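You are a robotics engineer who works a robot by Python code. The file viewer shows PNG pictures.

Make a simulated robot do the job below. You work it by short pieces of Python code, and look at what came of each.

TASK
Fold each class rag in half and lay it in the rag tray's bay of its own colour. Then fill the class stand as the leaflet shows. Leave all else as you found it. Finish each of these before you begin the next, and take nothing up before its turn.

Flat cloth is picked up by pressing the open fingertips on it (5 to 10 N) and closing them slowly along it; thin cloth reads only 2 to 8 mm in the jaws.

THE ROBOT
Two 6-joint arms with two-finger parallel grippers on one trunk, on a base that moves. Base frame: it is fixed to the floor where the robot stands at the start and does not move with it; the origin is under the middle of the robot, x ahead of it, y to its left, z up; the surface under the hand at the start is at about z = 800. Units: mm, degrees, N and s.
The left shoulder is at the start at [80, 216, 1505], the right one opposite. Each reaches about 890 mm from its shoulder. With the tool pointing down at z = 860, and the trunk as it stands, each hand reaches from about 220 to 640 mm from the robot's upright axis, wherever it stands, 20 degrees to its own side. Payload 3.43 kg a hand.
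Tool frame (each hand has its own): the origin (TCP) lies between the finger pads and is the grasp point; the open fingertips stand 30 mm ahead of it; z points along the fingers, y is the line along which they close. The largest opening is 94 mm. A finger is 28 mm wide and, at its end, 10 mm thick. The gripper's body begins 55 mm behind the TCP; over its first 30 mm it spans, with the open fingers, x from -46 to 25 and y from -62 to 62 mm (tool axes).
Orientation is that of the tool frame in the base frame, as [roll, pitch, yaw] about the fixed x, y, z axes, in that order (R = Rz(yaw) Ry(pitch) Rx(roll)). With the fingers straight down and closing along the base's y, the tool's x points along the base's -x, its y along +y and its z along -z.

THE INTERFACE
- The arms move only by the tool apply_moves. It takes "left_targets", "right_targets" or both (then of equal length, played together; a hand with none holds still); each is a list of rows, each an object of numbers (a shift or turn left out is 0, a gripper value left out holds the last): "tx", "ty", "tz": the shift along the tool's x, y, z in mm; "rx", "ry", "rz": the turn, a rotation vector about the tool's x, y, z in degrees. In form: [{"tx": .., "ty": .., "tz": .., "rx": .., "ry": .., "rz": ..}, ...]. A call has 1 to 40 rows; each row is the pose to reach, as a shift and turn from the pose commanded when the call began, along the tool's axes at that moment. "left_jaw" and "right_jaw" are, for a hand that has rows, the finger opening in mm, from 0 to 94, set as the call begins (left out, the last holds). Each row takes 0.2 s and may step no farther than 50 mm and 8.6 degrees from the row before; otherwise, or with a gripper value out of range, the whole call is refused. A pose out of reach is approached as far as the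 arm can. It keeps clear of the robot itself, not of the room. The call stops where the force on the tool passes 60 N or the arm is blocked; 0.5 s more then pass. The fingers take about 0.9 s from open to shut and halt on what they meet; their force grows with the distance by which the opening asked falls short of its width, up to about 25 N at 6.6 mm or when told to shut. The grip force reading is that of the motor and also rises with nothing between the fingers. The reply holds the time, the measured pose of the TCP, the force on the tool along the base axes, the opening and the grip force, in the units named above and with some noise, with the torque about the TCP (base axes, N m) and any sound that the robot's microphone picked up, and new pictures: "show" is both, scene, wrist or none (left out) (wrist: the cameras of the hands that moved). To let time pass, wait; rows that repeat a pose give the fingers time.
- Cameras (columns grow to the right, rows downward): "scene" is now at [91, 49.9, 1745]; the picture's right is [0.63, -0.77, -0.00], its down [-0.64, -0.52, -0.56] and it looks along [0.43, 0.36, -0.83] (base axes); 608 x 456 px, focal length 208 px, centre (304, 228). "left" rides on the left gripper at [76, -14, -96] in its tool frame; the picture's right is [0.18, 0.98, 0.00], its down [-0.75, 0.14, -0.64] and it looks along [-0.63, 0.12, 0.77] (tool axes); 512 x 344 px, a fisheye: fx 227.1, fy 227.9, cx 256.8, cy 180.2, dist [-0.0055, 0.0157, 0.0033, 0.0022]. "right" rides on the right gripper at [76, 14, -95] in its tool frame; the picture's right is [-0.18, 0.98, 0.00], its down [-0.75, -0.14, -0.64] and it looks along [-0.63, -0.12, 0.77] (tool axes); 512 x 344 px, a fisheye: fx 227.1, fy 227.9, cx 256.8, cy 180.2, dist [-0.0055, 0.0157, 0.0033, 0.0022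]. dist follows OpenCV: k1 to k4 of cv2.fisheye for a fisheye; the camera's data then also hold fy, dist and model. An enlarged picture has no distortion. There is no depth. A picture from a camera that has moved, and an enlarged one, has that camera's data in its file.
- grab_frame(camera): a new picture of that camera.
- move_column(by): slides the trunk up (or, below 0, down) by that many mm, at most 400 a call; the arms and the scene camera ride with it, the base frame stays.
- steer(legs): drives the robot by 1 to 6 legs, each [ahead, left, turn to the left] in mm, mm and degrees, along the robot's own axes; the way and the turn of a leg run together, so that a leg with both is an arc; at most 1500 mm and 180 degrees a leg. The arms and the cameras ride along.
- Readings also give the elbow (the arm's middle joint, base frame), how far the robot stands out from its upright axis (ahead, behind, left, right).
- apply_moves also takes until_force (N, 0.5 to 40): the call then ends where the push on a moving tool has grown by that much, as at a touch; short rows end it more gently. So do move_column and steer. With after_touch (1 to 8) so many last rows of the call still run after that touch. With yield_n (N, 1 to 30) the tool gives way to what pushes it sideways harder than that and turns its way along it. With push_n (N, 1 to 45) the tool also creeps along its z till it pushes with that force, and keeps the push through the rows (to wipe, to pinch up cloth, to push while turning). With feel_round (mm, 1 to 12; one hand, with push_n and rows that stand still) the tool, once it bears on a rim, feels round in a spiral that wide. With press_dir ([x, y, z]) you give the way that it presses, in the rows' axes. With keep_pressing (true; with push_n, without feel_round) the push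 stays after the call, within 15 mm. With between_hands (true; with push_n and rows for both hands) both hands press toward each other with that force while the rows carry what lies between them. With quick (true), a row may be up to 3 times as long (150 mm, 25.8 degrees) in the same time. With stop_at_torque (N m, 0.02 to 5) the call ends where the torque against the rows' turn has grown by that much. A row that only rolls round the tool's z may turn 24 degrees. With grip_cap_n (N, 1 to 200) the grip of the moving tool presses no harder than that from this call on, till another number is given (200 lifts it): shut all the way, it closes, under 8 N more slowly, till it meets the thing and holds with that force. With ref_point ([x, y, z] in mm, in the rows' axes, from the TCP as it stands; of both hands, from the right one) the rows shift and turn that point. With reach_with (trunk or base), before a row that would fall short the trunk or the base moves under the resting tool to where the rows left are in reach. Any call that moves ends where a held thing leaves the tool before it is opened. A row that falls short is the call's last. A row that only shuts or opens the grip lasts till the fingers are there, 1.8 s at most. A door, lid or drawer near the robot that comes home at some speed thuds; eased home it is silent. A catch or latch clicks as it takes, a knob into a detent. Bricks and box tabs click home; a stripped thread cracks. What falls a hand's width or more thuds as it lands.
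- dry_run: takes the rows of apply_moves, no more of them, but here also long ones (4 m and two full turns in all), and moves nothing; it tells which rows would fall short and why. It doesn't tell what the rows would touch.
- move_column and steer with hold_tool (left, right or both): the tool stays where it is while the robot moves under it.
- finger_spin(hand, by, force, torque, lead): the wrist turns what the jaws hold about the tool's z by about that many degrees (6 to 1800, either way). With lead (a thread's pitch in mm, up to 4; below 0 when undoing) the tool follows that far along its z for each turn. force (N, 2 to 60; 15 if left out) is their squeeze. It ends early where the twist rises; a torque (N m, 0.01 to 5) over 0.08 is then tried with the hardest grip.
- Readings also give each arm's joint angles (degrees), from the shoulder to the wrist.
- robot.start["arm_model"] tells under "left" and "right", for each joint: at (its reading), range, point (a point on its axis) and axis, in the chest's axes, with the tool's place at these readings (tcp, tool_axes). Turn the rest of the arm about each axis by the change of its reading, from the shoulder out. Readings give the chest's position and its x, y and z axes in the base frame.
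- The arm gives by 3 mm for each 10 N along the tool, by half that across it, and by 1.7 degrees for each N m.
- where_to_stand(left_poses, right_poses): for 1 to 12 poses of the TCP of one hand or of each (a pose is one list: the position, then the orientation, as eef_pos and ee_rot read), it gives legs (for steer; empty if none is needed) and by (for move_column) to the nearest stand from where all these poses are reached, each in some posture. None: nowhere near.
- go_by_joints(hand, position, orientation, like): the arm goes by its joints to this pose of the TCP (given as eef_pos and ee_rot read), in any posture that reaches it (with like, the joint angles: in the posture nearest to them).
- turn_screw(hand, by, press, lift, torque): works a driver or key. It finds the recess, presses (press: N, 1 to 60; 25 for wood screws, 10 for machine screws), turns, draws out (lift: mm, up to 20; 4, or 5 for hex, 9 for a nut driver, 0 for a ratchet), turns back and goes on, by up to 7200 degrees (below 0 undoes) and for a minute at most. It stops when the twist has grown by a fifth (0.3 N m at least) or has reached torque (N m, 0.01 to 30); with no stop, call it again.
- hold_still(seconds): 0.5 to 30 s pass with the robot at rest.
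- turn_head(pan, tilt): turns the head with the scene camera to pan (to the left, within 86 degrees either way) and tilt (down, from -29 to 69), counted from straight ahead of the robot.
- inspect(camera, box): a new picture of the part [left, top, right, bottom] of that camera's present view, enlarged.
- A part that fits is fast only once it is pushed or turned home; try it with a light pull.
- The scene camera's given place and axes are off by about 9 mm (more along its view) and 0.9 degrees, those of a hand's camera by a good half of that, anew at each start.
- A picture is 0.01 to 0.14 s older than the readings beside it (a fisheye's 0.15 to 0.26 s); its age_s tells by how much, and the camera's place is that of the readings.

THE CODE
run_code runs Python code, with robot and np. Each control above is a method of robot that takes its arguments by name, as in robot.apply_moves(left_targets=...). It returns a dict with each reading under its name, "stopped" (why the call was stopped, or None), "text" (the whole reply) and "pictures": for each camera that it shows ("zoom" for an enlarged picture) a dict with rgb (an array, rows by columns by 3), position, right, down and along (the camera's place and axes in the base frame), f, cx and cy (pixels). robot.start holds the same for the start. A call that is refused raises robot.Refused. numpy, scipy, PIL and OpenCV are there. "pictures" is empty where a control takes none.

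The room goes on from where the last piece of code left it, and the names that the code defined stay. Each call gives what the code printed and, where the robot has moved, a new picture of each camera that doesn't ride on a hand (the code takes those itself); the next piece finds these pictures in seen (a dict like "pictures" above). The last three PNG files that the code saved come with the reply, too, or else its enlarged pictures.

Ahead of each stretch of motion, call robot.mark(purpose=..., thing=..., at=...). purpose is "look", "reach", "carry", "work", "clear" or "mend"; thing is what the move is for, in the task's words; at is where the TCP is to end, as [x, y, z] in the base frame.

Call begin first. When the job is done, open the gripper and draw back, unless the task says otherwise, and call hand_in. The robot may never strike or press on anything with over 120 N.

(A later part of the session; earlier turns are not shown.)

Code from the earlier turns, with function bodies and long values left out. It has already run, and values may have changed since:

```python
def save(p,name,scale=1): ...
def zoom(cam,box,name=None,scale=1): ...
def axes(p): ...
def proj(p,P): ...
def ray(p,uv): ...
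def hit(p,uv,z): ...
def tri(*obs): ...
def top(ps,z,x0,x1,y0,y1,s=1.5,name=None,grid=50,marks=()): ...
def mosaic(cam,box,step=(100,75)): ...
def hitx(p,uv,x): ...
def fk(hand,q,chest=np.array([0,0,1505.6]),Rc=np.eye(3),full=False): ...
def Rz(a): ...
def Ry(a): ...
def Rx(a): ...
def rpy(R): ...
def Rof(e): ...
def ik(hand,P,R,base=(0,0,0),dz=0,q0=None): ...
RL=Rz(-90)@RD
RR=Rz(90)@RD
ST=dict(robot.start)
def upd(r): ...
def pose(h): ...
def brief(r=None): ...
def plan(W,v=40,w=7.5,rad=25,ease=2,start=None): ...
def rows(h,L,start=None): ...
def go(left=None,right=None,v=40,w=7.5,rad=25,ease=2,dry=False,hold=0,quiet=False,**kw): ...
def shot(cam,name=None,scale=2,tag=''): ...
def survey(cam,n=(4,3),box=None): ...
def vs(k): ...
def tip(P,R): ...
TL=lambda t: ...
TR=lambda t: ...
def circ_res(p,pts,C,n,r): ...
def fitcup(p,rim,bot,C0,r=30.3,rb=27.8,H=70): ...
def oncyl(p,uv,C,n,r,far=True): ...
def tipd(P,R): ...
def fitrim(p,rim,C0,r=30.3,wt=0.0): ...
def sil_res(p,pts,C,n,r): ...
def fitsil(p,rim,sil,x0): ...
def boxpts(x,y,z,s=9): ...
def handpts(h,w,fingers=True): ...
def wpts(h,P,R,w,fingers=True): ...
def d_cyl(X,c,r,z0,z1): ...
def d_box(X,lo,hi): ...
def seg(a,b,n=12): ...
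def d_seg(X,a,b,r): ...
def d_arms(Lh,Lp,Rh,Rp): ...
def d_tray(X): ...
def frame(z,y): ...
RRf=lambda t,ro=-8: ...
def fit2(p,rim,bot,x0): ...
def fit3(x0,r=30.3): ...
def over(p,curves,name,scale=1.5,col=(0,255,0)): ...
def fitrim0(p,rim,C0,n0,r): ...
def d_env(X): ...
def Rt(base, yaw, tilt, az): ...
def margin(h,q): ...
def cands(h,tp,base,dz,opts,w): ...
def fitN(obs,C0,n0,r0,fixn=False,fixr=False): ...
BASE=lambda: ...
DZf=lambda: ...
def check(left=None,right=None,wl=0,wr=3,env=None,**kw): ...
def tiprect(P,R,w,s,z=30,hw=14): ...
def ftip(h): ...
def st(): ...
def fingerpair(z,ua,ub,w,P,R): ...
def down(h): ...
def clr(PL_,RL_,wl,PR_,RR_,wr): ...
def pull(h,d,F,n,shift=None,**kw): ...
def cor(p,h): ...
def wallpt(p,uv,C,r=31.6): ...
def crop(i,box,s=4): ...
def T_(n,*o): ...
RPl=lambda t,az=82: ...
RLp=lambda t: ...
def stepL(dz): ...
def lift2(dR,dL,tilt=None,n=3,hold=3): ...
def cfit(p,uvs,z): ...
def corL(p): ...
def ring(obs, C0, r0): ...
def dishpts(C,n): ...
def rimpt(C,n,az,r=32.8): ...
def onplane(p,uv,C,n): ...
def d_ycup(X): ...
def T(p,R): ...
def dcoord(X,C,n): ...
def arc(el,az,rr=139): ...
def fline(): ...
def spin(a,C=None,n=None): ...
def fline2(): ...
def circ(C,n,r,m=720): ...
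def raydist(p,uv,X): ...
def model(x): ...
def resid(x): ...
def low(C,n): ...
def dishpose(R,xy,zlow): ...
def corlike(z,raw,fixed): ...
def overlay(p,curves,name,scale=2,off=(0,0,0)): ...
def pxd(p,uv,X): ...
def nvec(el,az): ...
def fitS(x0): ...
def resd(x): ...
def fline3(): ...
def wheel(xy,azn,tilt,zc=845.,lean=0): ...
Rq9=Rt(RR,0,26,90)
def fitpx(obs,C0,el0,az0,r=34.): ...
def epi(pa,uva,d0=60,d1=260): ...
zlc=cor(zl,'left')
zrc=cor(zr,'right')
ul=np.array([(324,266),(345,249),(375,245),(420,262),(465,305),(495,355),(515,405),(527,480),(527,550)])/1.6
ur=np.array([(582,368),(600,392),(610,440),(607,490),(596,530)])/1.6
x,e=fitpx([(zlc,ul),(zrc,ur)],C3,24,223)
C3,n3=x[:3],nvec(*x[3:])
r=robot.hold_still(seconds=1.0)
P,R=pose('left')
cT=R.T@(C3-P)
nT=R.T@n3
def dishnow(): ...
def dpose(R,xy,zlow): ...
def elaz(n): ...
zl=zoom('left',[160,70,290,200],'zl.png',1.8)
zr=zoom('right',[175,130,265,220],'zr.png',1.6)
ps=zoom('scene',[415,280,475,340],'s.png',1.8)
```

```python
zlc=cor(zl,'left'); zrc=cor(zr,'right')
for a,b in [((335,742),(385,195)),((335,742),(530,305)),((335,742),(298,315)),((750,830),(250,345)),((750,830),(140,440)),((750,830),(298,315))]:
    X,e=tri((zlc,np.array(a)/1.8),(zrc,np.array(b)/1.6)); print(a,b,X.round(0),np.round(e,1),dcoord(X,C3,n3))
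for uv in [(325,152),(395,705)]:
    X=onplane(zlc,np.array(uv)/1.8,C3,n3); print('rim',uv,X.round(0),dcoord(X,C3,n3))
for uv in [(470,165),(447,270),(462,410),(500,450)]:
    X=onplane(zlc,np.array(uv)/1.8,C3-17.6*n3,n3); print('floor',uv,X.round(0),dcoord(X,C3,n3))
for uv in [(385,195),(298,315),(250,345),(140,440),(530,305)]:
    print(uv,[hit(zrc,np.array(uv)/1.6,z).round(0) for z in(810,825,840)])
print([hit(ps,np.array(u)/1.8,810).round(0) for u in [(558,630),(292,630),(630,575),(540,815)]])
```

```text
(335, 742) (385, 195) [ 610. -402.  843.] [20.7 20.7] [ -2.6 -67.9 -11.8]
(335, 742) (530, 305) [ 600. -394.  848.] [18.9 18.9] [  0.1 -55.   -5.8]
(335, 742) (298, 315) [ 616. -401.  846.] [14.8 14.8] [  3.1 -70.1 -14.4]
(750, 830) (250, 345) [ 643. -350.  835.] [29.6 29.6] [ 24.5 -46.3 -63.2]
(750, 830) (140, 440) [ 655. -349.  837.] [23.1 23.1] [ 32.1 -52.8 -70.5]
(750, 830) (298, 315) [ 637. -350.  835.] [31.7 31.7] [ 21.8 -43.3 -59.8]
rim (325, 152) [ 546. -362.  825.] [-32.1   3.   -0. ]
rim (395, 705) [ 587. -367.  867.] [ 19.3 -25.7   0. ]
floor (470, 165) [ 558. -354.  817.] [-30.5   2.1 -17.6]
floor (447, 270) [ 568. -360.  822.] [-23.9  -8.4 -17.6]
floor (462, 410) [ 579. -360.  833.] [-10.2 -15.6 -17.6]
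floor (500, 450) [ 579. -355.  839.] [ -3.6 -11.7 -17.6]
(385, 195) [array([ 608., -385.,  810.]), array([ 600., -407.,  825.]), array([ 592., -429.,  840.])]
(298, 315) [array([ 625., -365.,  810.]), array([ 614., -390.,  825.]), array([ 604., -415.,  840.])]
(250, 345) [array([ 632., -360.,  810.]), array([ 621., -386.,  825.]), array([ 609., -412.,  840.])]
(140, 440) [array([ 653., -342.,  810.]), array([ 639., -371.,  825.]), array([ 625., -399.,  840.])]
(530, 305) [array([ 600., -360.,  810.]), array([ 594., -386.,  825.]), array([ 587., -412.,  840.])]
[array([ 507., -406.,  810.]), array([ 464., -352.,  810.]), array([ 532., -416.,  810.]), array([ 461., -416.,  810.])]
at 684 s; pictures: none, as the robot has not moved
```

```python
for yaw,tl,az in [(45,52,12),(50,55,12),(55,55,10)]:
    R_=Rt(RL,yaw,tl,az); W_=dpose(R_,(555,-353),816); C_=W_[0]+R_@cT; n_=R_@nT
    print((yaw,tl,az),elaz(n_),W_[0].round(0),C_.round(0))
    for p_,Rr in [((525,-400,830),Rt(RR,10,45,100)),((525,-400,830),Rt(RR,15,45,105)),((525,-400,830),Rt(RR,0,50,90))]:
        o=check(left=[W_],right=[T(p_,Rr)],wl=18,wr=2,v=12)
        print('   ',p_,clr(*W_,18,*T(p_,Rr),2),dcoord(np.array(p_)-6*Rr[:,2],C_,n_))
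```

```text
(45, 52, 12) [ -3. 213.] [ 539. -342.  890.] [ 555. -353.  850.]
rows 8 min envL,envR,arms,-ikL,-ikR [35. 90. 14. -0. -0.] at [0 0 7 2 5]
    (525, -400, 830) {'ik': (0, 0), 'elbow': (52, 55), 'env': (62, 123), 'arms': 14, 'zmin': (853, 820)} [-12.6 -26.6  53.4]
rows 8 min envL,envR,arms,-ikL,-ikR [35. 90. 14. -0. -0.] at [0 0 7 2 5]
    (525, -400, 830) {'ik': (0, 0), 'elbow': (52, 50), 'env': (62, 123), 'arms': 14, 'zmin': (853, 820)} [-12.6 -26.8  53.1]
rows 8 min envL,envR,arms,-ikL,-ikR [35. 90. 25. -0. -0.] at [0 0 7 2 5]
    (525, -400, 830) {'ik': (0, 0), 'elbow': (52, 58), 'env': (62, 124), 'arms': 25, 'zmin': (853, 819)} [-12.9 -26.6  54.3]
(50, 55, 12) [ -5. 217.] [ 536. -341.  889.] [ 555. -353.  850.]
rows 8 min envL,envR,arms,-ikL,-ikR [35. 90. 15. -0. -0.] at [0 0 7 7 5]
    (525, -400, 830) {'ik': (0, 0), 'elbow': (52, 55), 'env': (61, 123), 'arms': 15, 'zmin': (852, 820)} [-11.3 -23.6  55.1]
rows 8 min envL,envR,arms,-ikL,-ikR [35. 90. 16. -0. -0.] at [0 0 7 7 5]
    (525, -400, 830) {'ik': (0, 0), 'elbow': (52, 50), 'env': (61, 123), 'arms': 16, 'zmin': (852, 820)} [-11.3 -23.7  54.8]
rows 8 min envL,envR,arms,-ikL,-ikR [35. 90. 23. -0. -0.] at [0 0 7 7 5]
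    (525, -400, 830) {'ik': (0, 0), 'elbow': (52, 58), 'env': (61, 124), 'arms': 23, 'zmin': (852, 819)} [-11.6 -23.5  56. ]
(55, 55, 10) [ -2. 219.] [ 534. -338.  887.] [ 555. -353.  850.]
rows 7 min envL,envR,arms,-ikL,-ikR [35. 90. 23. -0. -0.] at [0 0 6 1 3]
    (525, -400, 830) {'ik': (0, 0), 'elbow': (55, 55), 'env': (59, 123), 'arms': 23, 'zmin': (851, 820)} [-13.8 -21.4  55.5]
rows 7 min envL,envR,arms,-ikL,-ikR [35. 90. 24. -0. -0.] at [0 0 6 1 2]
    (525, -400, 830) {'ik': (0, 0), 'elbow': (55, 50), 'env': (59, 123), 'arms': 24, 'zmin': (851, 820)} [-13.8 -21.5  55.1]
rows 7 min envL,envR,arms,-ikL,-ikR [35. 90. 31. -0. -0.] at [0 0 6 1 4]
    (525, -400, 830) {'ik': (0, 0), 'elbow': (55, 58), 'env': (59, 124), 'arms': 31, 'zmin': (851, 819)} [-14.2 -21.2  56.3]
at 684 s; pictures: none, as the robot has not moved
```

```python
RA=Rt(RL,55,55,10); RB=Rt(RR,0,50,90)
WA=dpose(RA,(555,-353),815.5); WB=T((531,-396,830),RB)
o=check(left=[WA],right=[WB],wl=18,wr=2,v=10,w=4)
robot.mark(purpose='mend',thing='yellow rag',at=[float(v) for v in WB[0].round()])
r=go(left=[WA],right=[WB],v=10,w=4,hold=2,until_force=3.5); print(r['stopped'],r['left_gripper_width'],r['right_gripper_width'],r.get('left_mean force'),r.get('right_mean force'))
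zl=zoom('left',[140,40,320,220],'zl.png',1.6); zr=zoom('right',[160,100,350,240],'zr.png',1.6); pl=shot('left','l.png',2)
```

```text
rows 12 min envL,envR,arms,-ikL,-ikR [34. 89. 28. -0. -0.] at [ 0  0 11  9  0]
t 686.7 stopped: stopped in row 10 (left hand): the force on the tool changed by as much as was asked; the commanded pose now lies on the row's line, as far along as the tool got chest [   0.7 -149.1 1373.8]
  left [ 541.8 -328.7  884.1] [147.4  36.6 137.8] F [ 2.2  0.7 -0.8] w 5.6 g 23.5 q [-53.  27.  62. -43. -66.  32.]
  right [ 539.6 -422.   852.8] [-179.8   43.3  -89.6] F [-1.9 -0.1  1.3] w 2.0 g 25.0 q [  23.   25.   61.   40. -103. -110.]
  > left joints allow a turn about the tool's z of: [200.0, -140.0]
  > right joints allow a turn about the tool's z of: [280.0, -60.0]
  > stopped in row 10 (left hand): the force on the tool changed by as much as was asked; the commanded pose now lies on the row's line, as far along as the tool got
stopped in row 10 (left hand): the force on the tool changed by as much as was asked; the commanded pose now lies on the row's line, as far along as the tool got 5.6 2.0 None None
at 687 s; pictures: scene, zl.png, zr.png, l.png
```

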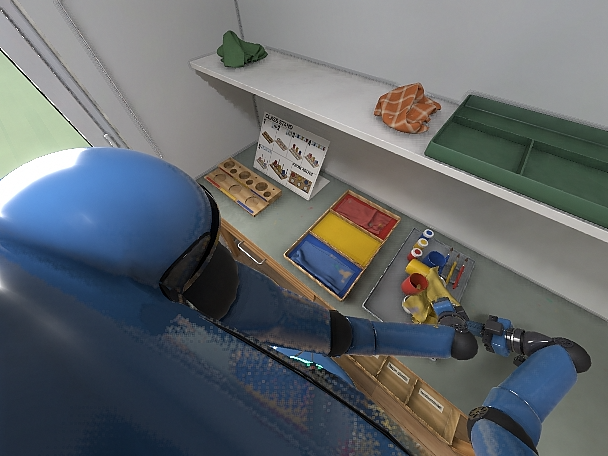

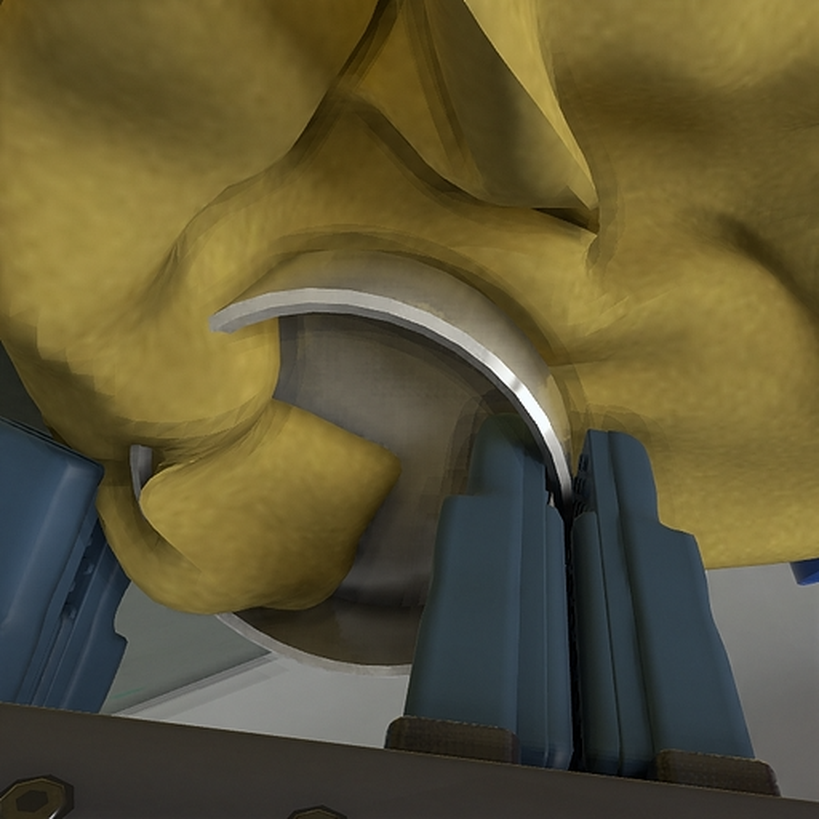

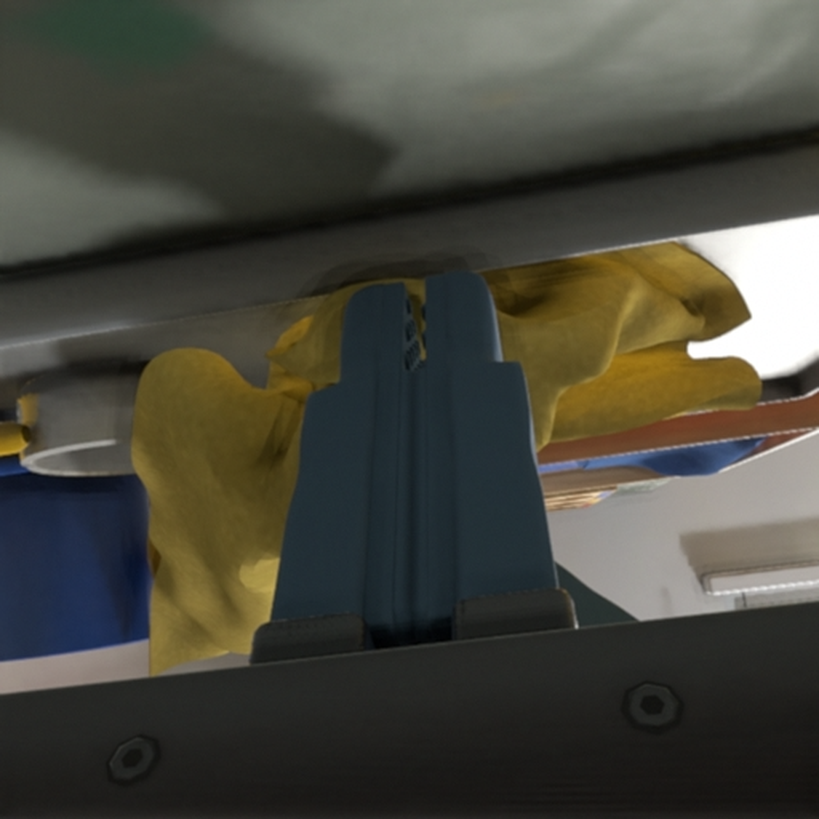

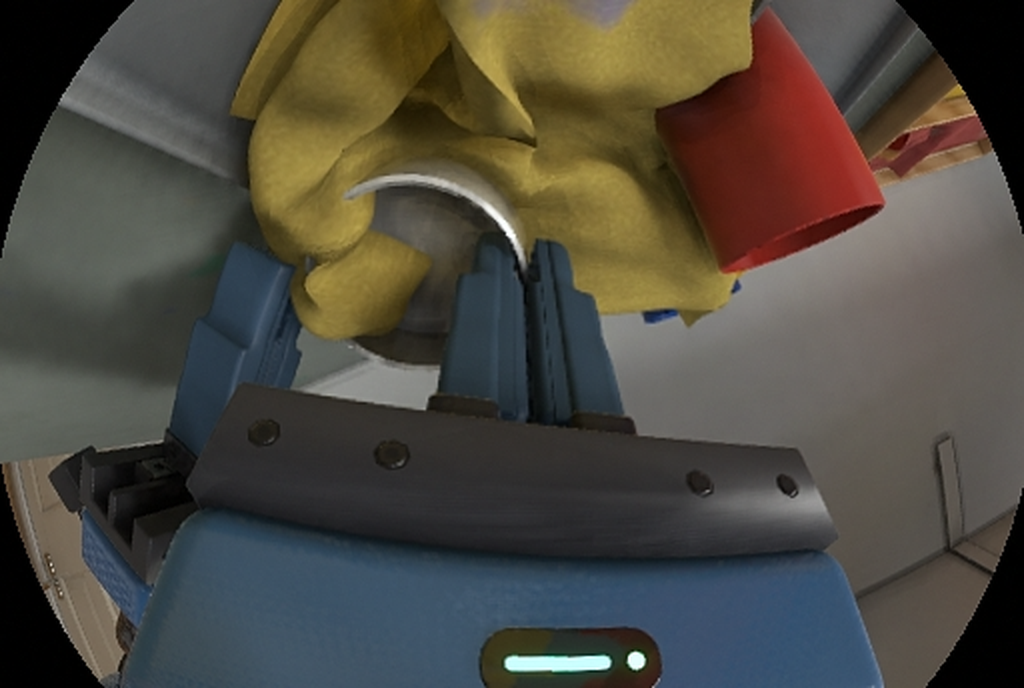

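```python
r=robot.hold_still(seconds=0.5); upd(r); print(r['left_gripper_width'],r['left_mean force'],r['right_mean force'])
zl=zoom('left',[135,65,295,225],'zl.png',1.8); zlc=cor(zl,'left'); ps=zoom('scene',[390,265,480,345],'s.png',1.7)
P,R=pose('left'); print(ftip('left'),ftip('right'),elaz(-R[:,2]))
```

```text
5.6 [1.99, 1.49, -1.14] [-2.2, -1.24, 0.36]
[ 563.7 -327.3  863.8] [ 539.6 -401.7  830.9] [ 43. 185.]
at 687 s; pictures: scene, zl.png, s.png
```

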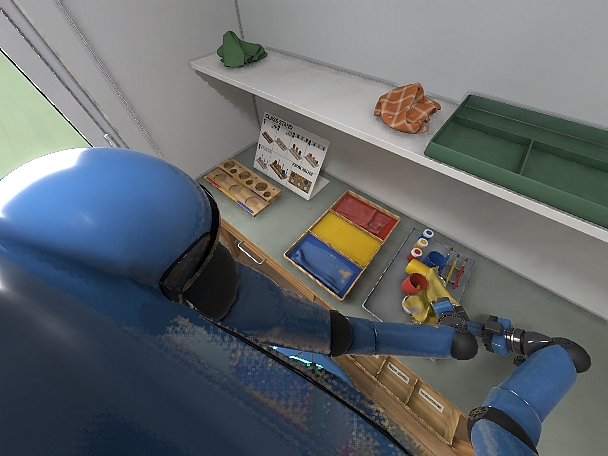

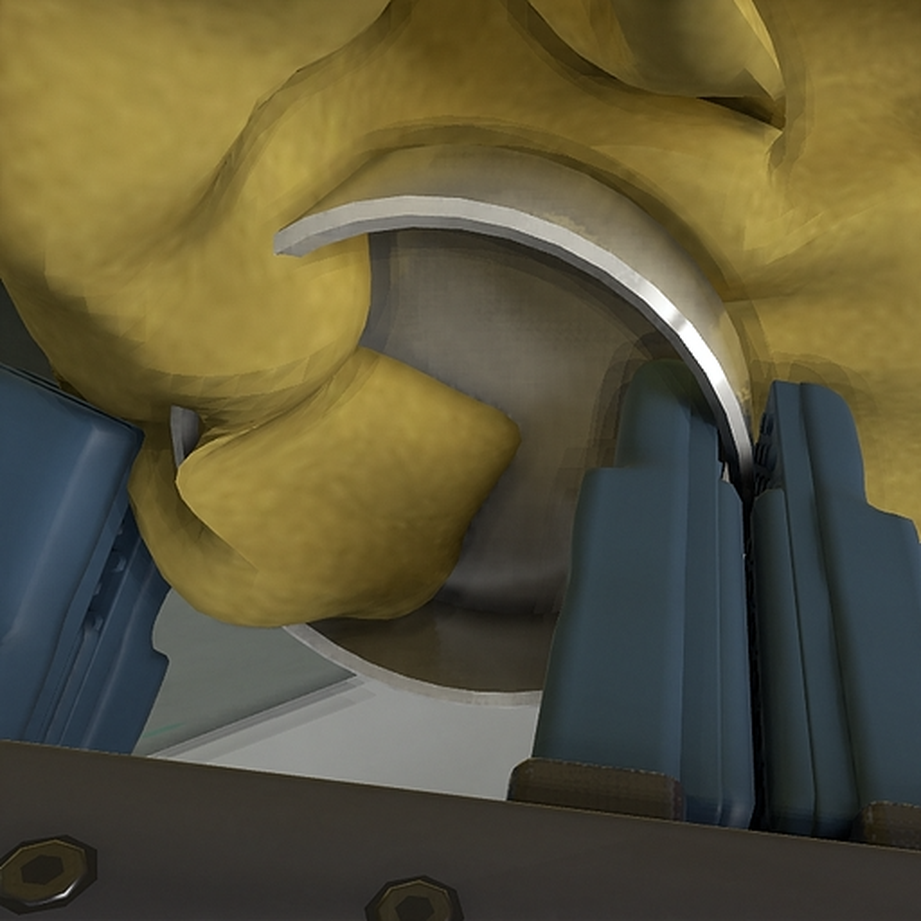

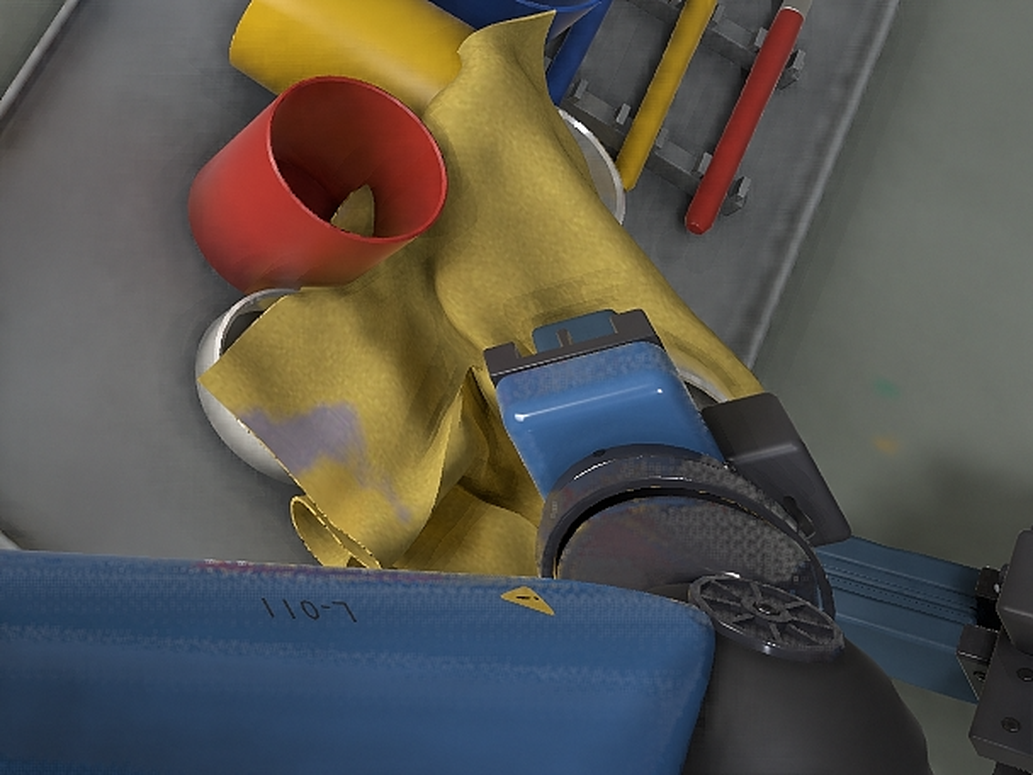

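```python
ul=np.array([(275,238),(330,208),(410,197),(490,204),(580,237),(660,293),(720,368),(750,450),(171,410),(175,460),(285,628),(355,675),(440,700),(530,706)])/1.8
P,R=pose('left'); C0=P+R@np.array([0,-33,14.]); 
x,e=fitpx([(zlc,ul)],C0,43,185); C3,n3=x[:3],nvec(*x[3:]); print(x.round(1),e.round(1),low(C3,n3).round(1))
cT=R.T@(C3-P); nT=R.T@n3; print(cT.round(1),nT.round(2),'base centre',(C3-20*n3).round(0))
overlay(zlc,[(circ(C3,n3,34,60),'red'),(circ(C3-17.6*n3,n3,31.6,60),'blue')],'a.png',1.8)
for uv in [(518,435),(365,348),(370,240),(430,600),(180,480),(200,440),(250,625)]:
    print(uv,[dcoord(onplane(zlc,np.array(uv)/1.8,C3+d*n3,n3),C3,n3)[:2] for d in(-17.6,-14,-7,0,7)])
print('V0',dcoord(ftip('right')-6*pose('right')[1][:,2],C3,n3))
FL=np.array(r['left_mean force']);FR=np.array(r['right_mean force']); print(dcoord(C3+FL*10,C3,n3))
```

```text
[ 547.6 -354.1  858.7   42.7  184.4] 1.4 [ 539.2 -354.1  820.1]
[ -1.8 -30.   20. ] [ 0.  0. -1.] base centre [ 562. -353.  845.]
(518, 435) [array([2.5, 2.4]), array([1.2, 3.9]), array([-1.5,  6.6]), array([-4.2,  9.4]), array([-6.9, 12.2])]
(365, 348) [array([-15.9,  -8.6]), array([-16.8,  -6.9]), array([-18.6,  -3.5]), array([-20.3,  -0.1]), array([-22. ,   3.3])]
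(370, 240) [array([-26.5,   0.1]), array([-27.1,   1.6]), array([-28.3,   4.5]), array([-29.4,   7.4]), array([-30.6,  10.3])]
(430, 600) [array([ 20.1, -23.8]), array([ 18.2, -21.6]), array([ 14.6, -17.4]), array([ 10.9, -13.3]), array([ 7.3, -9.1])]
(180, 480) [array([-11.4, -43. ]), array([-12.4, -40.3]), array([-14.3, -35.1]), array([-16.3, -29.9]), array([-18.3, -24.7])]
(200, 440) [array([-14.9, -36.3]), array([-15.8, -33.8]), array([-17.6, -28.9]), array([-19.3, -24.1]), array([-21.1, -19.3])]
(250, 625) [array([ 12.3, -51.1]), array([ 10.7, -48.2]), array([  7.4, -42.6]), array([  4.2, -36.9]), array([  1. , -31.3])]
V0 [-25.3 -51.   -7.1]
[  5.9  13.3 -23.1]
at 687 s; pictures: a.png
```

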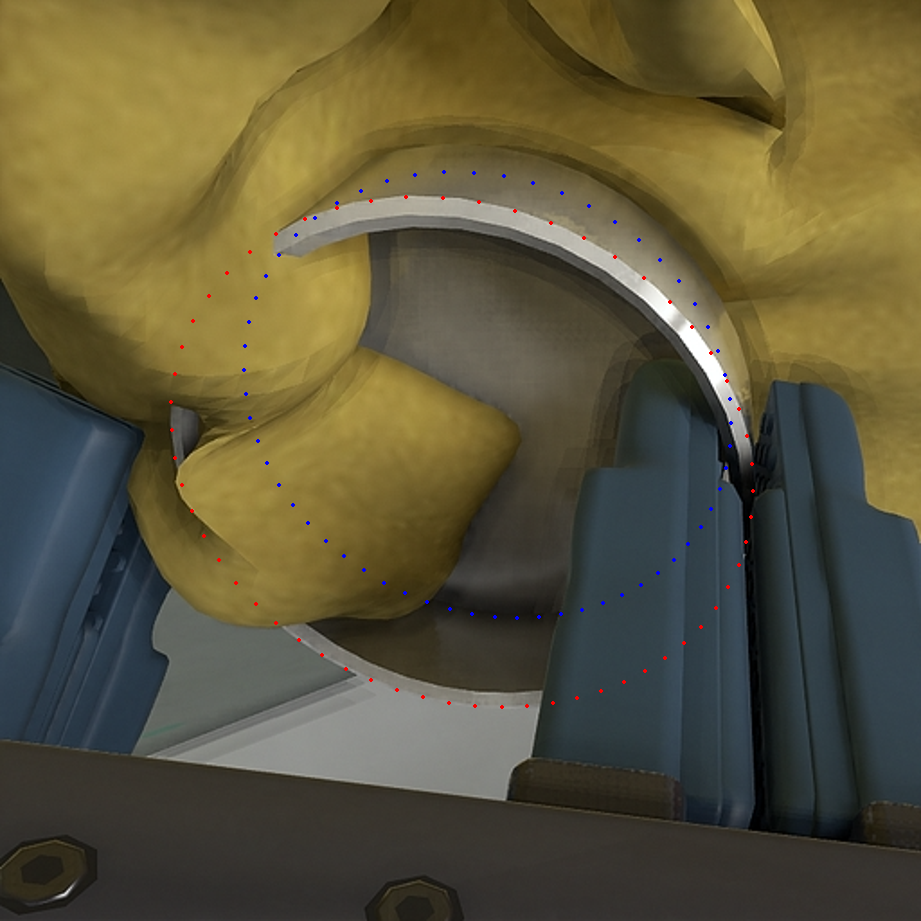

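```python
def dbase(c,C=None,n=None):
    if C is None: C,n=dishnow()
    up=np.array([0,0,1.])-n*n[2]; up/=np.linalg.norm(up); lat=np.cross(n,up); return C+c[0]*up+c[1]*lat+c[2]*n
def VR(c,R): return T(dbase(c)+6*R[:,2],R)
PLn,RLn=pose('left'); print(pose('right')[1].round(2))
for Rr in (Rt(RR,0,44,90),Rt(RR,0,55,90),Rt(RR,15,55,105)):
  for c in [(-22,-54,15),(-15,-40,30),(-13,-30,40),(-13,-30,55),(-13,-45,60),(-20,-60,50)]:
    print(c,dbase(c).round(0),clr(PLn,RLn,6,*VR(c,Rr),2))
```

```text
[[ 0.  -1.  -0. ]
 [-0.7 -0.   0.7]
 [-0.7 -0.  -0.7]]
(-22, -54, 15) [ 526. -410.  853.] {'ik': (0, 0), 'elbow': (62, 68), 'env': (54, 128), 'arms': 35, 'zmin': (850, 839)}
(-15, -40, 30) [ 519. -396.  868.] {'ik': (0, 0), 'elbow': (62, 75), 'env': (54, 134), 'arms': 13, 'zmin': (850, 854)}
(-13, -30, 40) [ 512. -387.  876.] {'ik': (0, 0), 'elbow': (62, 79), 'env': (54, 127), 'arms': 3, 'zmin': (850, 862)}
(-13, -30, 55) [ 501. -388.  886.] {'ik': (0, 0), 'elbow': (62, 83), 'env': (54, 132), 'arms': 1, 'zmin': (850, 872)}
(-13, -45, 60) [ 498. -403.  890.] {'ik': (0, 0), 'elbow': (62, 82), 'env': (54, 147), 'arms': 4, 'zmin': (850, 876)}
(-20, -60, 50) [ 502. -418.  878.] {'ik': (0, 0), 'elbow': (62, 78), 'env': (54, 160), 'arms': 22, 'zmin': (850, 864)}
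(-22, -54, 15) [ 526. -410.  853.] {'ik': (0, 0), 'elbow': (62, 56), 'env': (54, 129), 'arms': 40, 'zmin': (850, 835)}
(-15, -40, 30) [ 519. -396.  868.] {'ik': (0, 0), 'elbow': (62, 64), 'env': (54, 135), 'arms': 18, 'zmin': (850, 851)}
(-13, -30, 40) [ 512. -387.  876.] {'ik': (0, 0), 'elbow': (62, 69), 'env': (54, 128), 'arms': 6, 'zmin': (850, 859)}
(-13, -30, 55) [ 501. -388.  886.] {'ik': (0, 0), 'elbow': (62, 74), 'env': (54, 133), 'arms': 2, 'zmin': (850, 869)}
(-13, -45, 60) [ 498. -403.  890.] {'ik': (0, 0), 'elbow': (62, 73), 'env': (54, 148), 'arms': 4, 'zmin': (850, 872)}
(-20, -60, 50) [ 502. -418.  878.] {'ik': (0, 0), 'elbow': (62, 68), 'env': (54, 160), 'arms': 21, 'zmin': (850, 861)}
(-22, -54, 15) [ 526. -410.  853.] {'ik': (0, 0), 'elbow': (62, 37), 'env': (54, 130), 'arms': 43, 'zmin': (850, 835)}
(-15, -40, 30) [ 519. -396.  868.] {'ik': (0, 0), 'elbow': (62, 49), 'env': (54, 133), 'arms': 22, 'zmin': (850, 851)}
(-13, -30, 40) [ 512. -387.  876.] {'ik': (0, 8), 'elbow': (62, 53), 'env': (54, 127), 'arms': 8, 'zmin': (850, 859)}
(-13, -30, 55) [ 501. -388.  886.] {'ik': (0, 22), 'elbow': (62, 56), 'env': (54, 132), 'arms': 3, 'zmin': (850, 869)}
(-13, -45, 60) [ 498. -403.  890.] {'ik': (0, 28), 'elbow': (62, 53), 'env': (54, 148), 'arms': 6, 'zmin': (850, 872)}
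(-20, -60, 50) [ 502. -418.  878.] {'ik': (0, 18), 'elbow': (62, 47), 'env': (54, 159), 'arms': 23, 'zmin': (850, 861)}
at 687 s; pictures: none, as the robot has not moved
```

```python
RB=Rt(RR,12,52,102)
W=[VR((-23,-54,12),RB),VR((-20,-55,42),RB)]
o=check(right=W,wl=6,wr=2,v=8,rad=10)
robot.mark(purpose='mend',thing='yellow rag',at=[float(v) for v in W[-1][0].round()])
r=go(right=W,v=8,rad=10,hold=2,until_force=7); print(r['stopped'],r['left_gripper_width'],r['right_gripper_width'])
def rep():
    r=robot.hold_still(seconds=0.5); upd(r); C,n=dishnow(); FL=np.array(r['left_mean force']); FR=np.array(r['right_mean force'])
    print('w',r['left_gripper_width'],r['right_gripper_width'],'FL',FL,'FR',FR,'on dish (up,lat,n)',dcoord(C+(FL-FR)/2,C,n),'V0',dcoord(ftip('right')-6*pose('right')[1][:,2],C,n),'M',r['left_ft_torque'])
rep()
zl=zoom('left',[115,55,295,235],'zl.png',1.8); zr=zoom('right',[160,100,350,240],'zr.png',1.5)
```

```text
rows 8 min envL,envR,arms,-ikL,-ikR [ 54. 113.  25.  -0.  -7.] at [0 0 7 0 7]
t 689.7 stopped: stopped in row 7 (right hand): the force on the tool changed by as much as was asked; the commanded pose now lies on the row's line, as far along as the tool got chest [   0.5 -149.4 1371.8]
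  left [ 537.9 -331.6  885. ] [148.5  36.5 137.1] F [-2.6  0.4  1.1] w 5.6 g 23.3 q [-53.  26.  64. -42. -66.  30.]
  right [ 523.6 -429.   877. ] [179.6  51.8 -78.8] F [ 3.8  1.1 -2. ] w 2.0 g 25.3 q [  25.   30.   54.   43. -113. -120.]
  > right joints allow a turn about the tool's z of: [290.0, -50.0]
  > stopped in row 7 (right hand): the force on the tool changed by as much as was asked; the commanded pose now lies on the row's line, as far along as the tool got
stopped in row 7 (right hand): the force on the tool changed by as much as was asked; the commanded pose now lies on the row's line, as far along as the tool got 5.6 2.0
w 5.6 2.0 FL [-3.5 -0.7  0.9] FR [ 3.5  0.9 -1.2] on dish (up,lat,n) [-1.7 -0.7  3.2] V0 [-17.3 -51.7  20.6] M [-0.09, 0.07, -0.16]
at 690 s; pictures: scene, zl.png, zr.png
```

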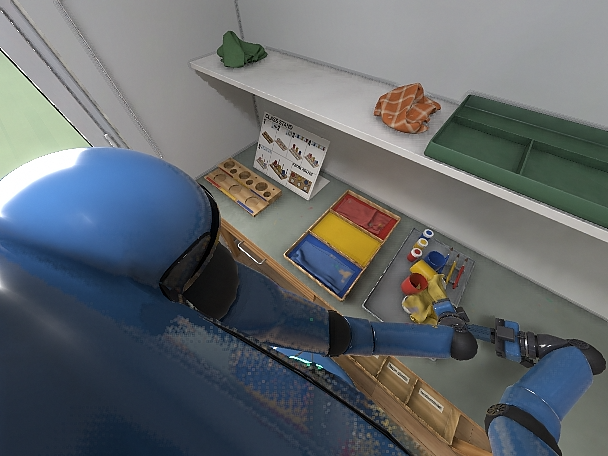

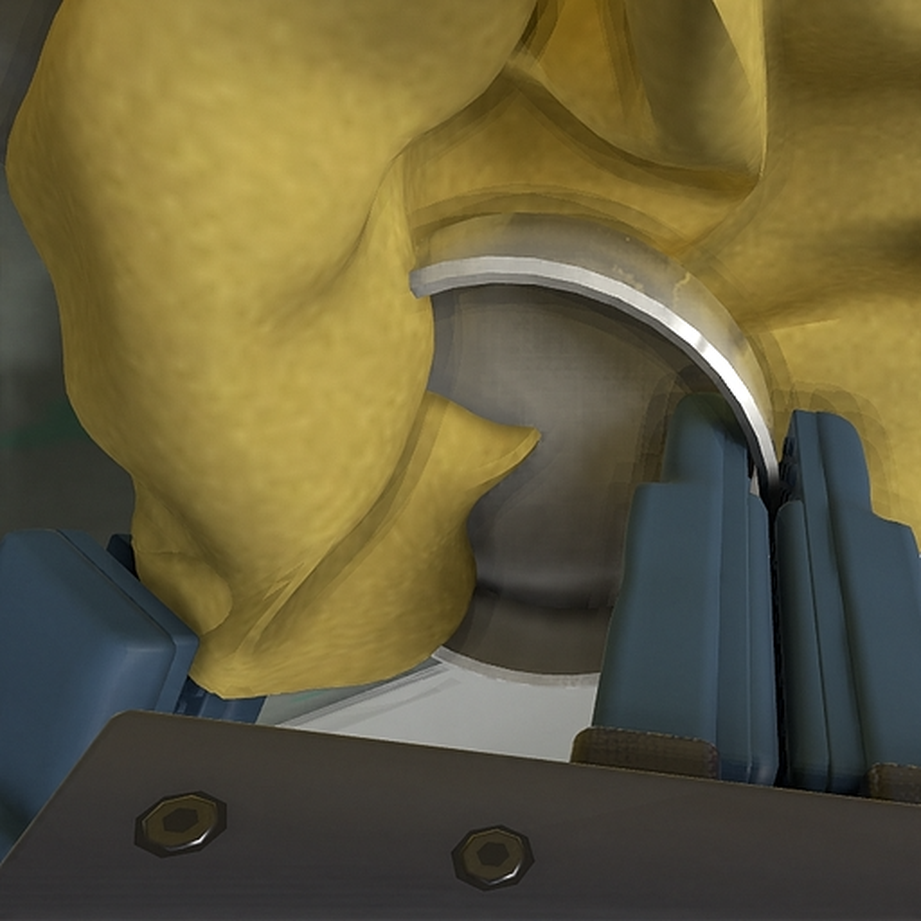

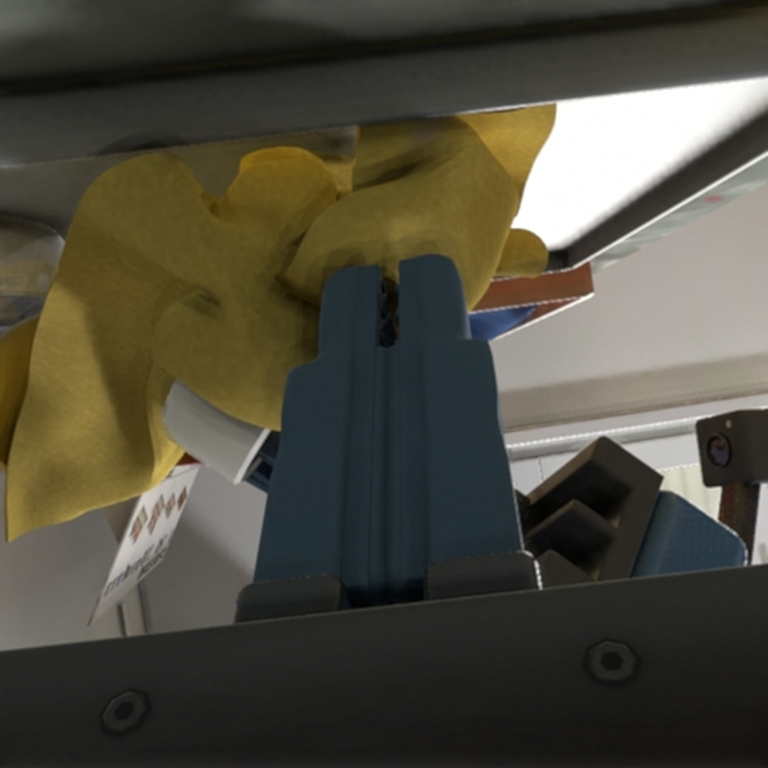

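```python
W=[VR((-24,-62,32),RB)]
print(clr(*pose('left'),6,*W[0],2))
r=go(right=W,v=3,hold=2,until_force=7,quiet=True); print(r['stopped']); rep()
zl=zoom('left',[115,55,295,235],'zl.png',1.8); zr=zoom('right',[160,100,350,240],'zr.png',1.5)
```

```text
{'ik': (0, 4), 'elbow': (64, 55), 'env': (57, 155), 'arms': 38, 'zmin': (851, 850)}
None
w 5.6 1.9 FL [-8.6 -3.   2.5] FR [ 8.6  3.4 -3.2] on dish (up,lat,n) [-3.9 -2.9  8.3] V0 [-17.3 -54.4  23.1] M [-0.22, 0.19, -0.46]
at 692 s; pictures: scene, zl.png, zr.png
```

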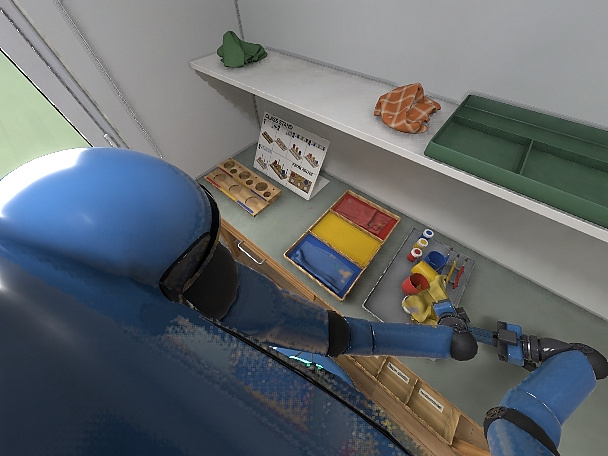

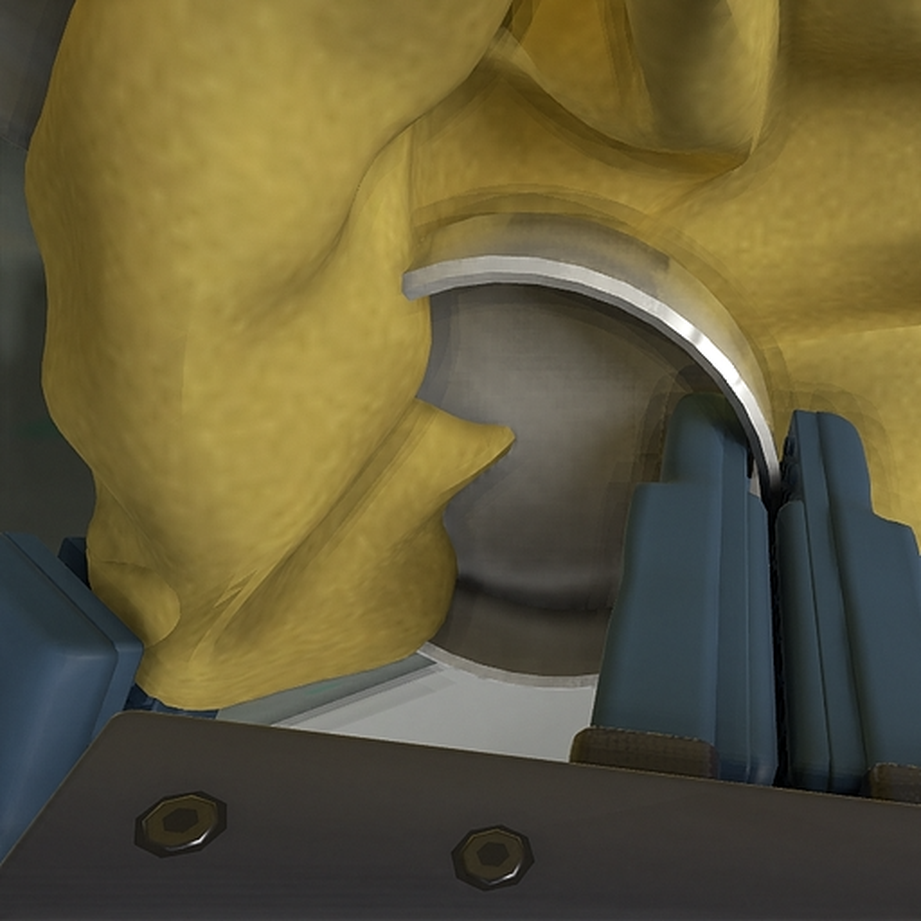

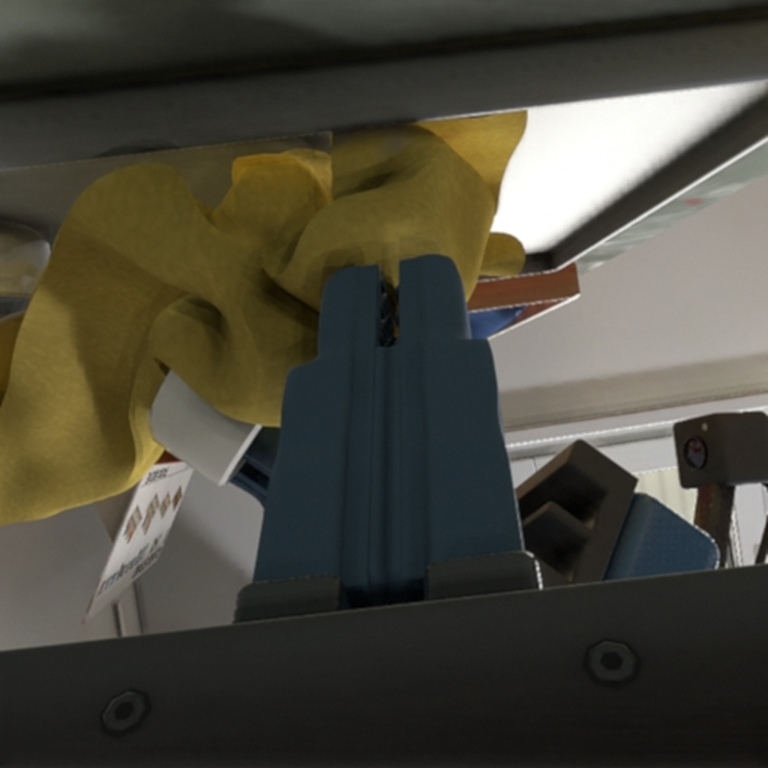

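```python
print('MR',ST['right_ft_torque'])
C0,n0=C3.copy(),n3.copy()
def VR0(c,R): return T(dbase(c,C0,n0)+6*R[:,2],R)
print('last cmd',dcoord(W[0][0]+24*RB[:,2],C0,n0))
P,R=pose('right'); cur=dcoord(ftip('right')-6*R[:,2],C0,n0); print(cur)
# rows are applied on top of the commanded pose, so give the swing as a shift
d1=dbase((2,-11,-5),C0,n0)-C0; d2=dbase((3,-22,-12),C0,n0)-C0
W=[(P+d1,R),(P+d2,R)]
r=go(right=W,v=4,rad=5,hold=2,quiet=True); print(r['stopped']); rep()
zl=zoom('left',[115,55,295,235],'zl.png',1.8); zr=zoom('right',[160,100,350,240],'zr.png',1.5)
```

```text
MR [-0.11, -0.03, -0.34]
last cmd [-27.4 -63.1  38.4]
[-22.2 -58.3  32.2]
None
w 5.5 1.9 FL [ -5.4 -10.2   0.5] FR [ 5.2 10.5 -1.3] on dish (up,lat,n) [ -3.2 -10.2   4.7] V0 [-16.1 -71.1  11.2] M [-0.24, 0.11, -0.26]
at 695 s; pictures: scene, zl.png, zr.png
```

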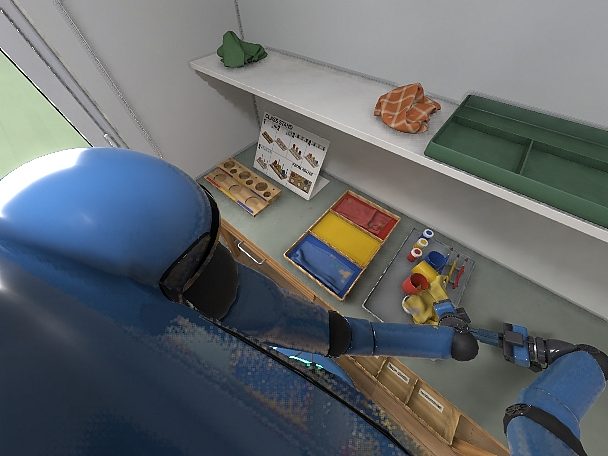

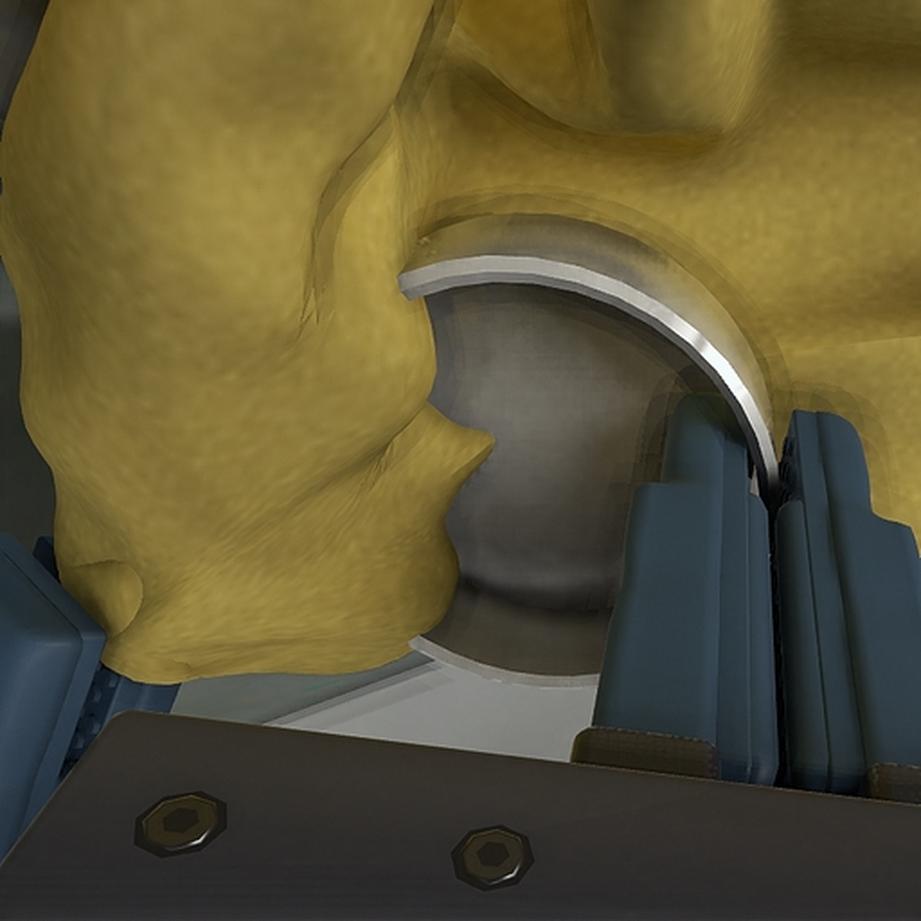

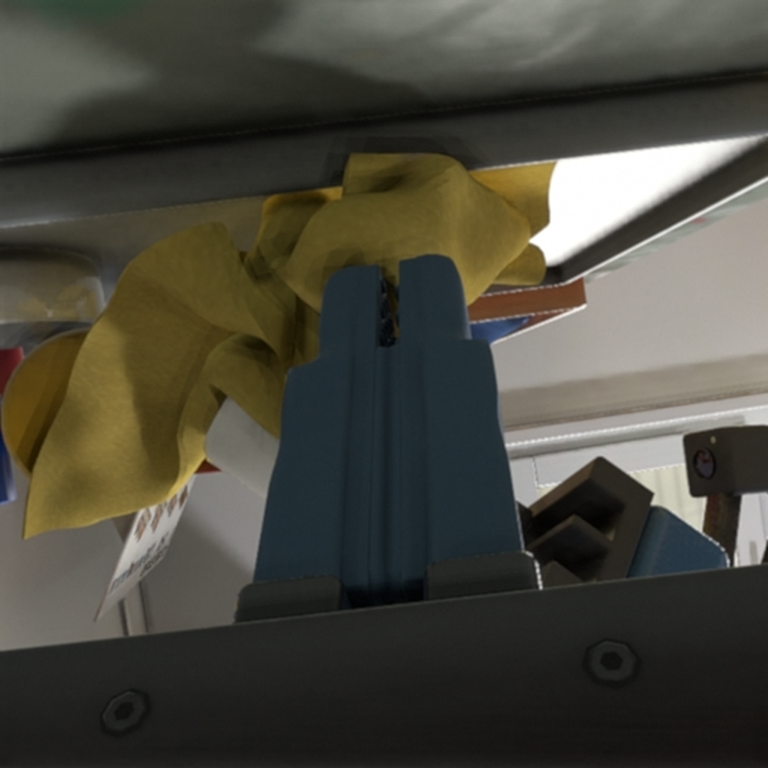

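```python
def dshift(*cs):
    P,R=pose('right'); C,n=dishnow(); return [(P+dbase(c,C,n)-C,R) for c in cs]
W=dshift((8,11,10),(26,12,15))
o=check(right=W,wl=6,wr=2,v=5,rad=6)
r=go(right=W,v=5,rad=6,hold=2,quiet=True); print(r['stopped']); rep()
zl=zoom('left',[115,55,295,235],'zl.png',1.8); zr=zoom('right',[160,100,350,240],'zr.png',1.5)
```

```text
rows 9 min envL,envR,arms,-ikL,-ikR [ 63. 141.  36.  -0.  -4.] at [0 8 6 0 8]
None
w 5.4 1.9 FL [-2.7 -4.7  4. ] FR [ 3.1  5.4 -5.2] on dish (up,lat,n) [ 1.2 -5.   5.4] V0 [ -4.5 -62.4  23.6] M [-0.34, 0.11, -0.1]
at 697 s; pictures: scene, zl.png, zr.png
```

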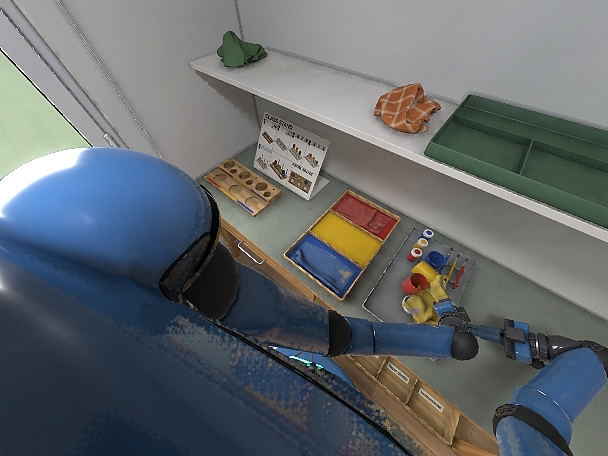

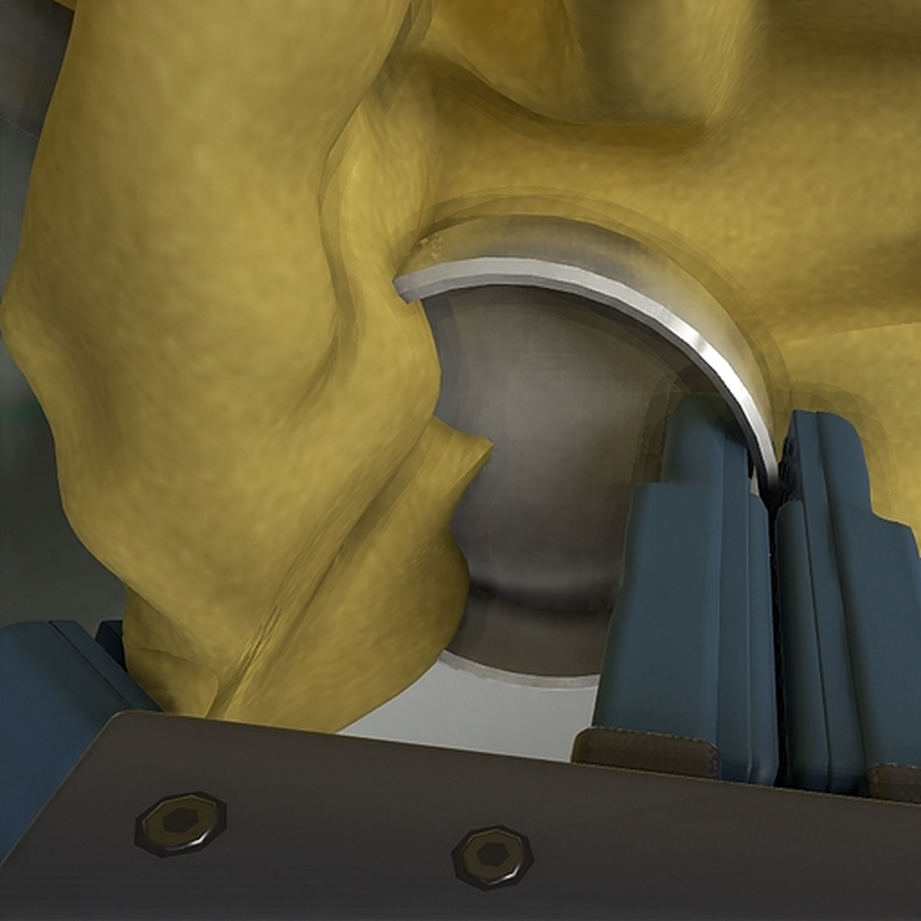

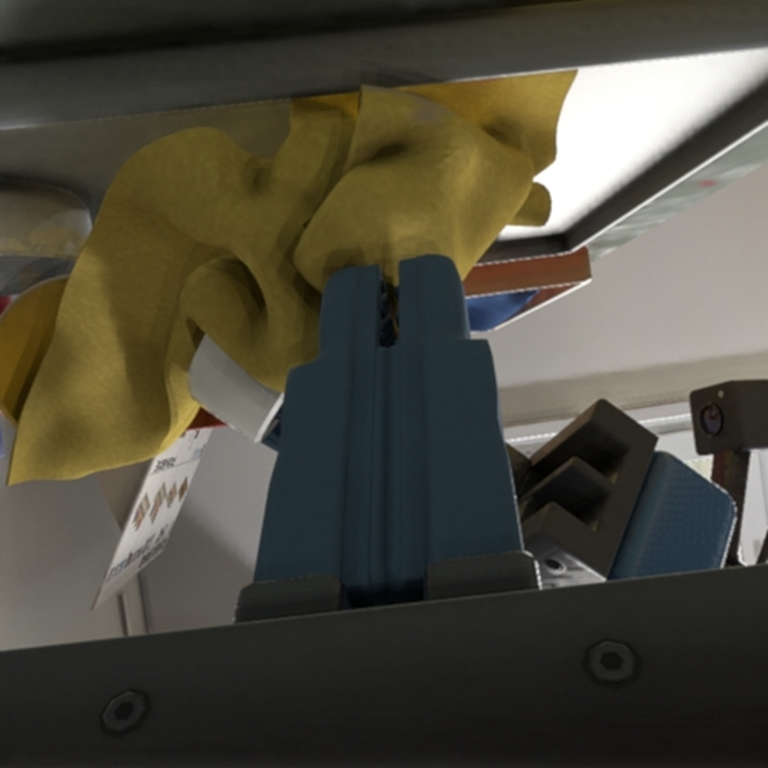

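```python
W=dshift((-3,8,21))
o=check(right=W,wl=6,wr=2,v=4)
r=go(right=W,v=4,hold=2,quiet=True,until_force=10); print(r['stopped']); rep()
zl=zoom('left',[115,55,295,235],'zl.png',1.8); zr=zoom('right',[160,100,350,240],'zr.png',1.5)
```

```text
rows 8 min envL,envR,arms,-ikL,-ikR [ 60. 144.  18.  -0. -19.] at [0 0 7 0 7]
None
w 5.4 1.9 FL [-3.1 -4.7  4.6] FR [ 3.2  5.  -4.9] on dish (up,lat,n) [ 1.2 -4.8  5.7] V0 [ -4.9 -62.7  23.5] M [-0.36, 0.07, -0.14]
at 698 s; pictures: scene, zl.png, zr.png
```

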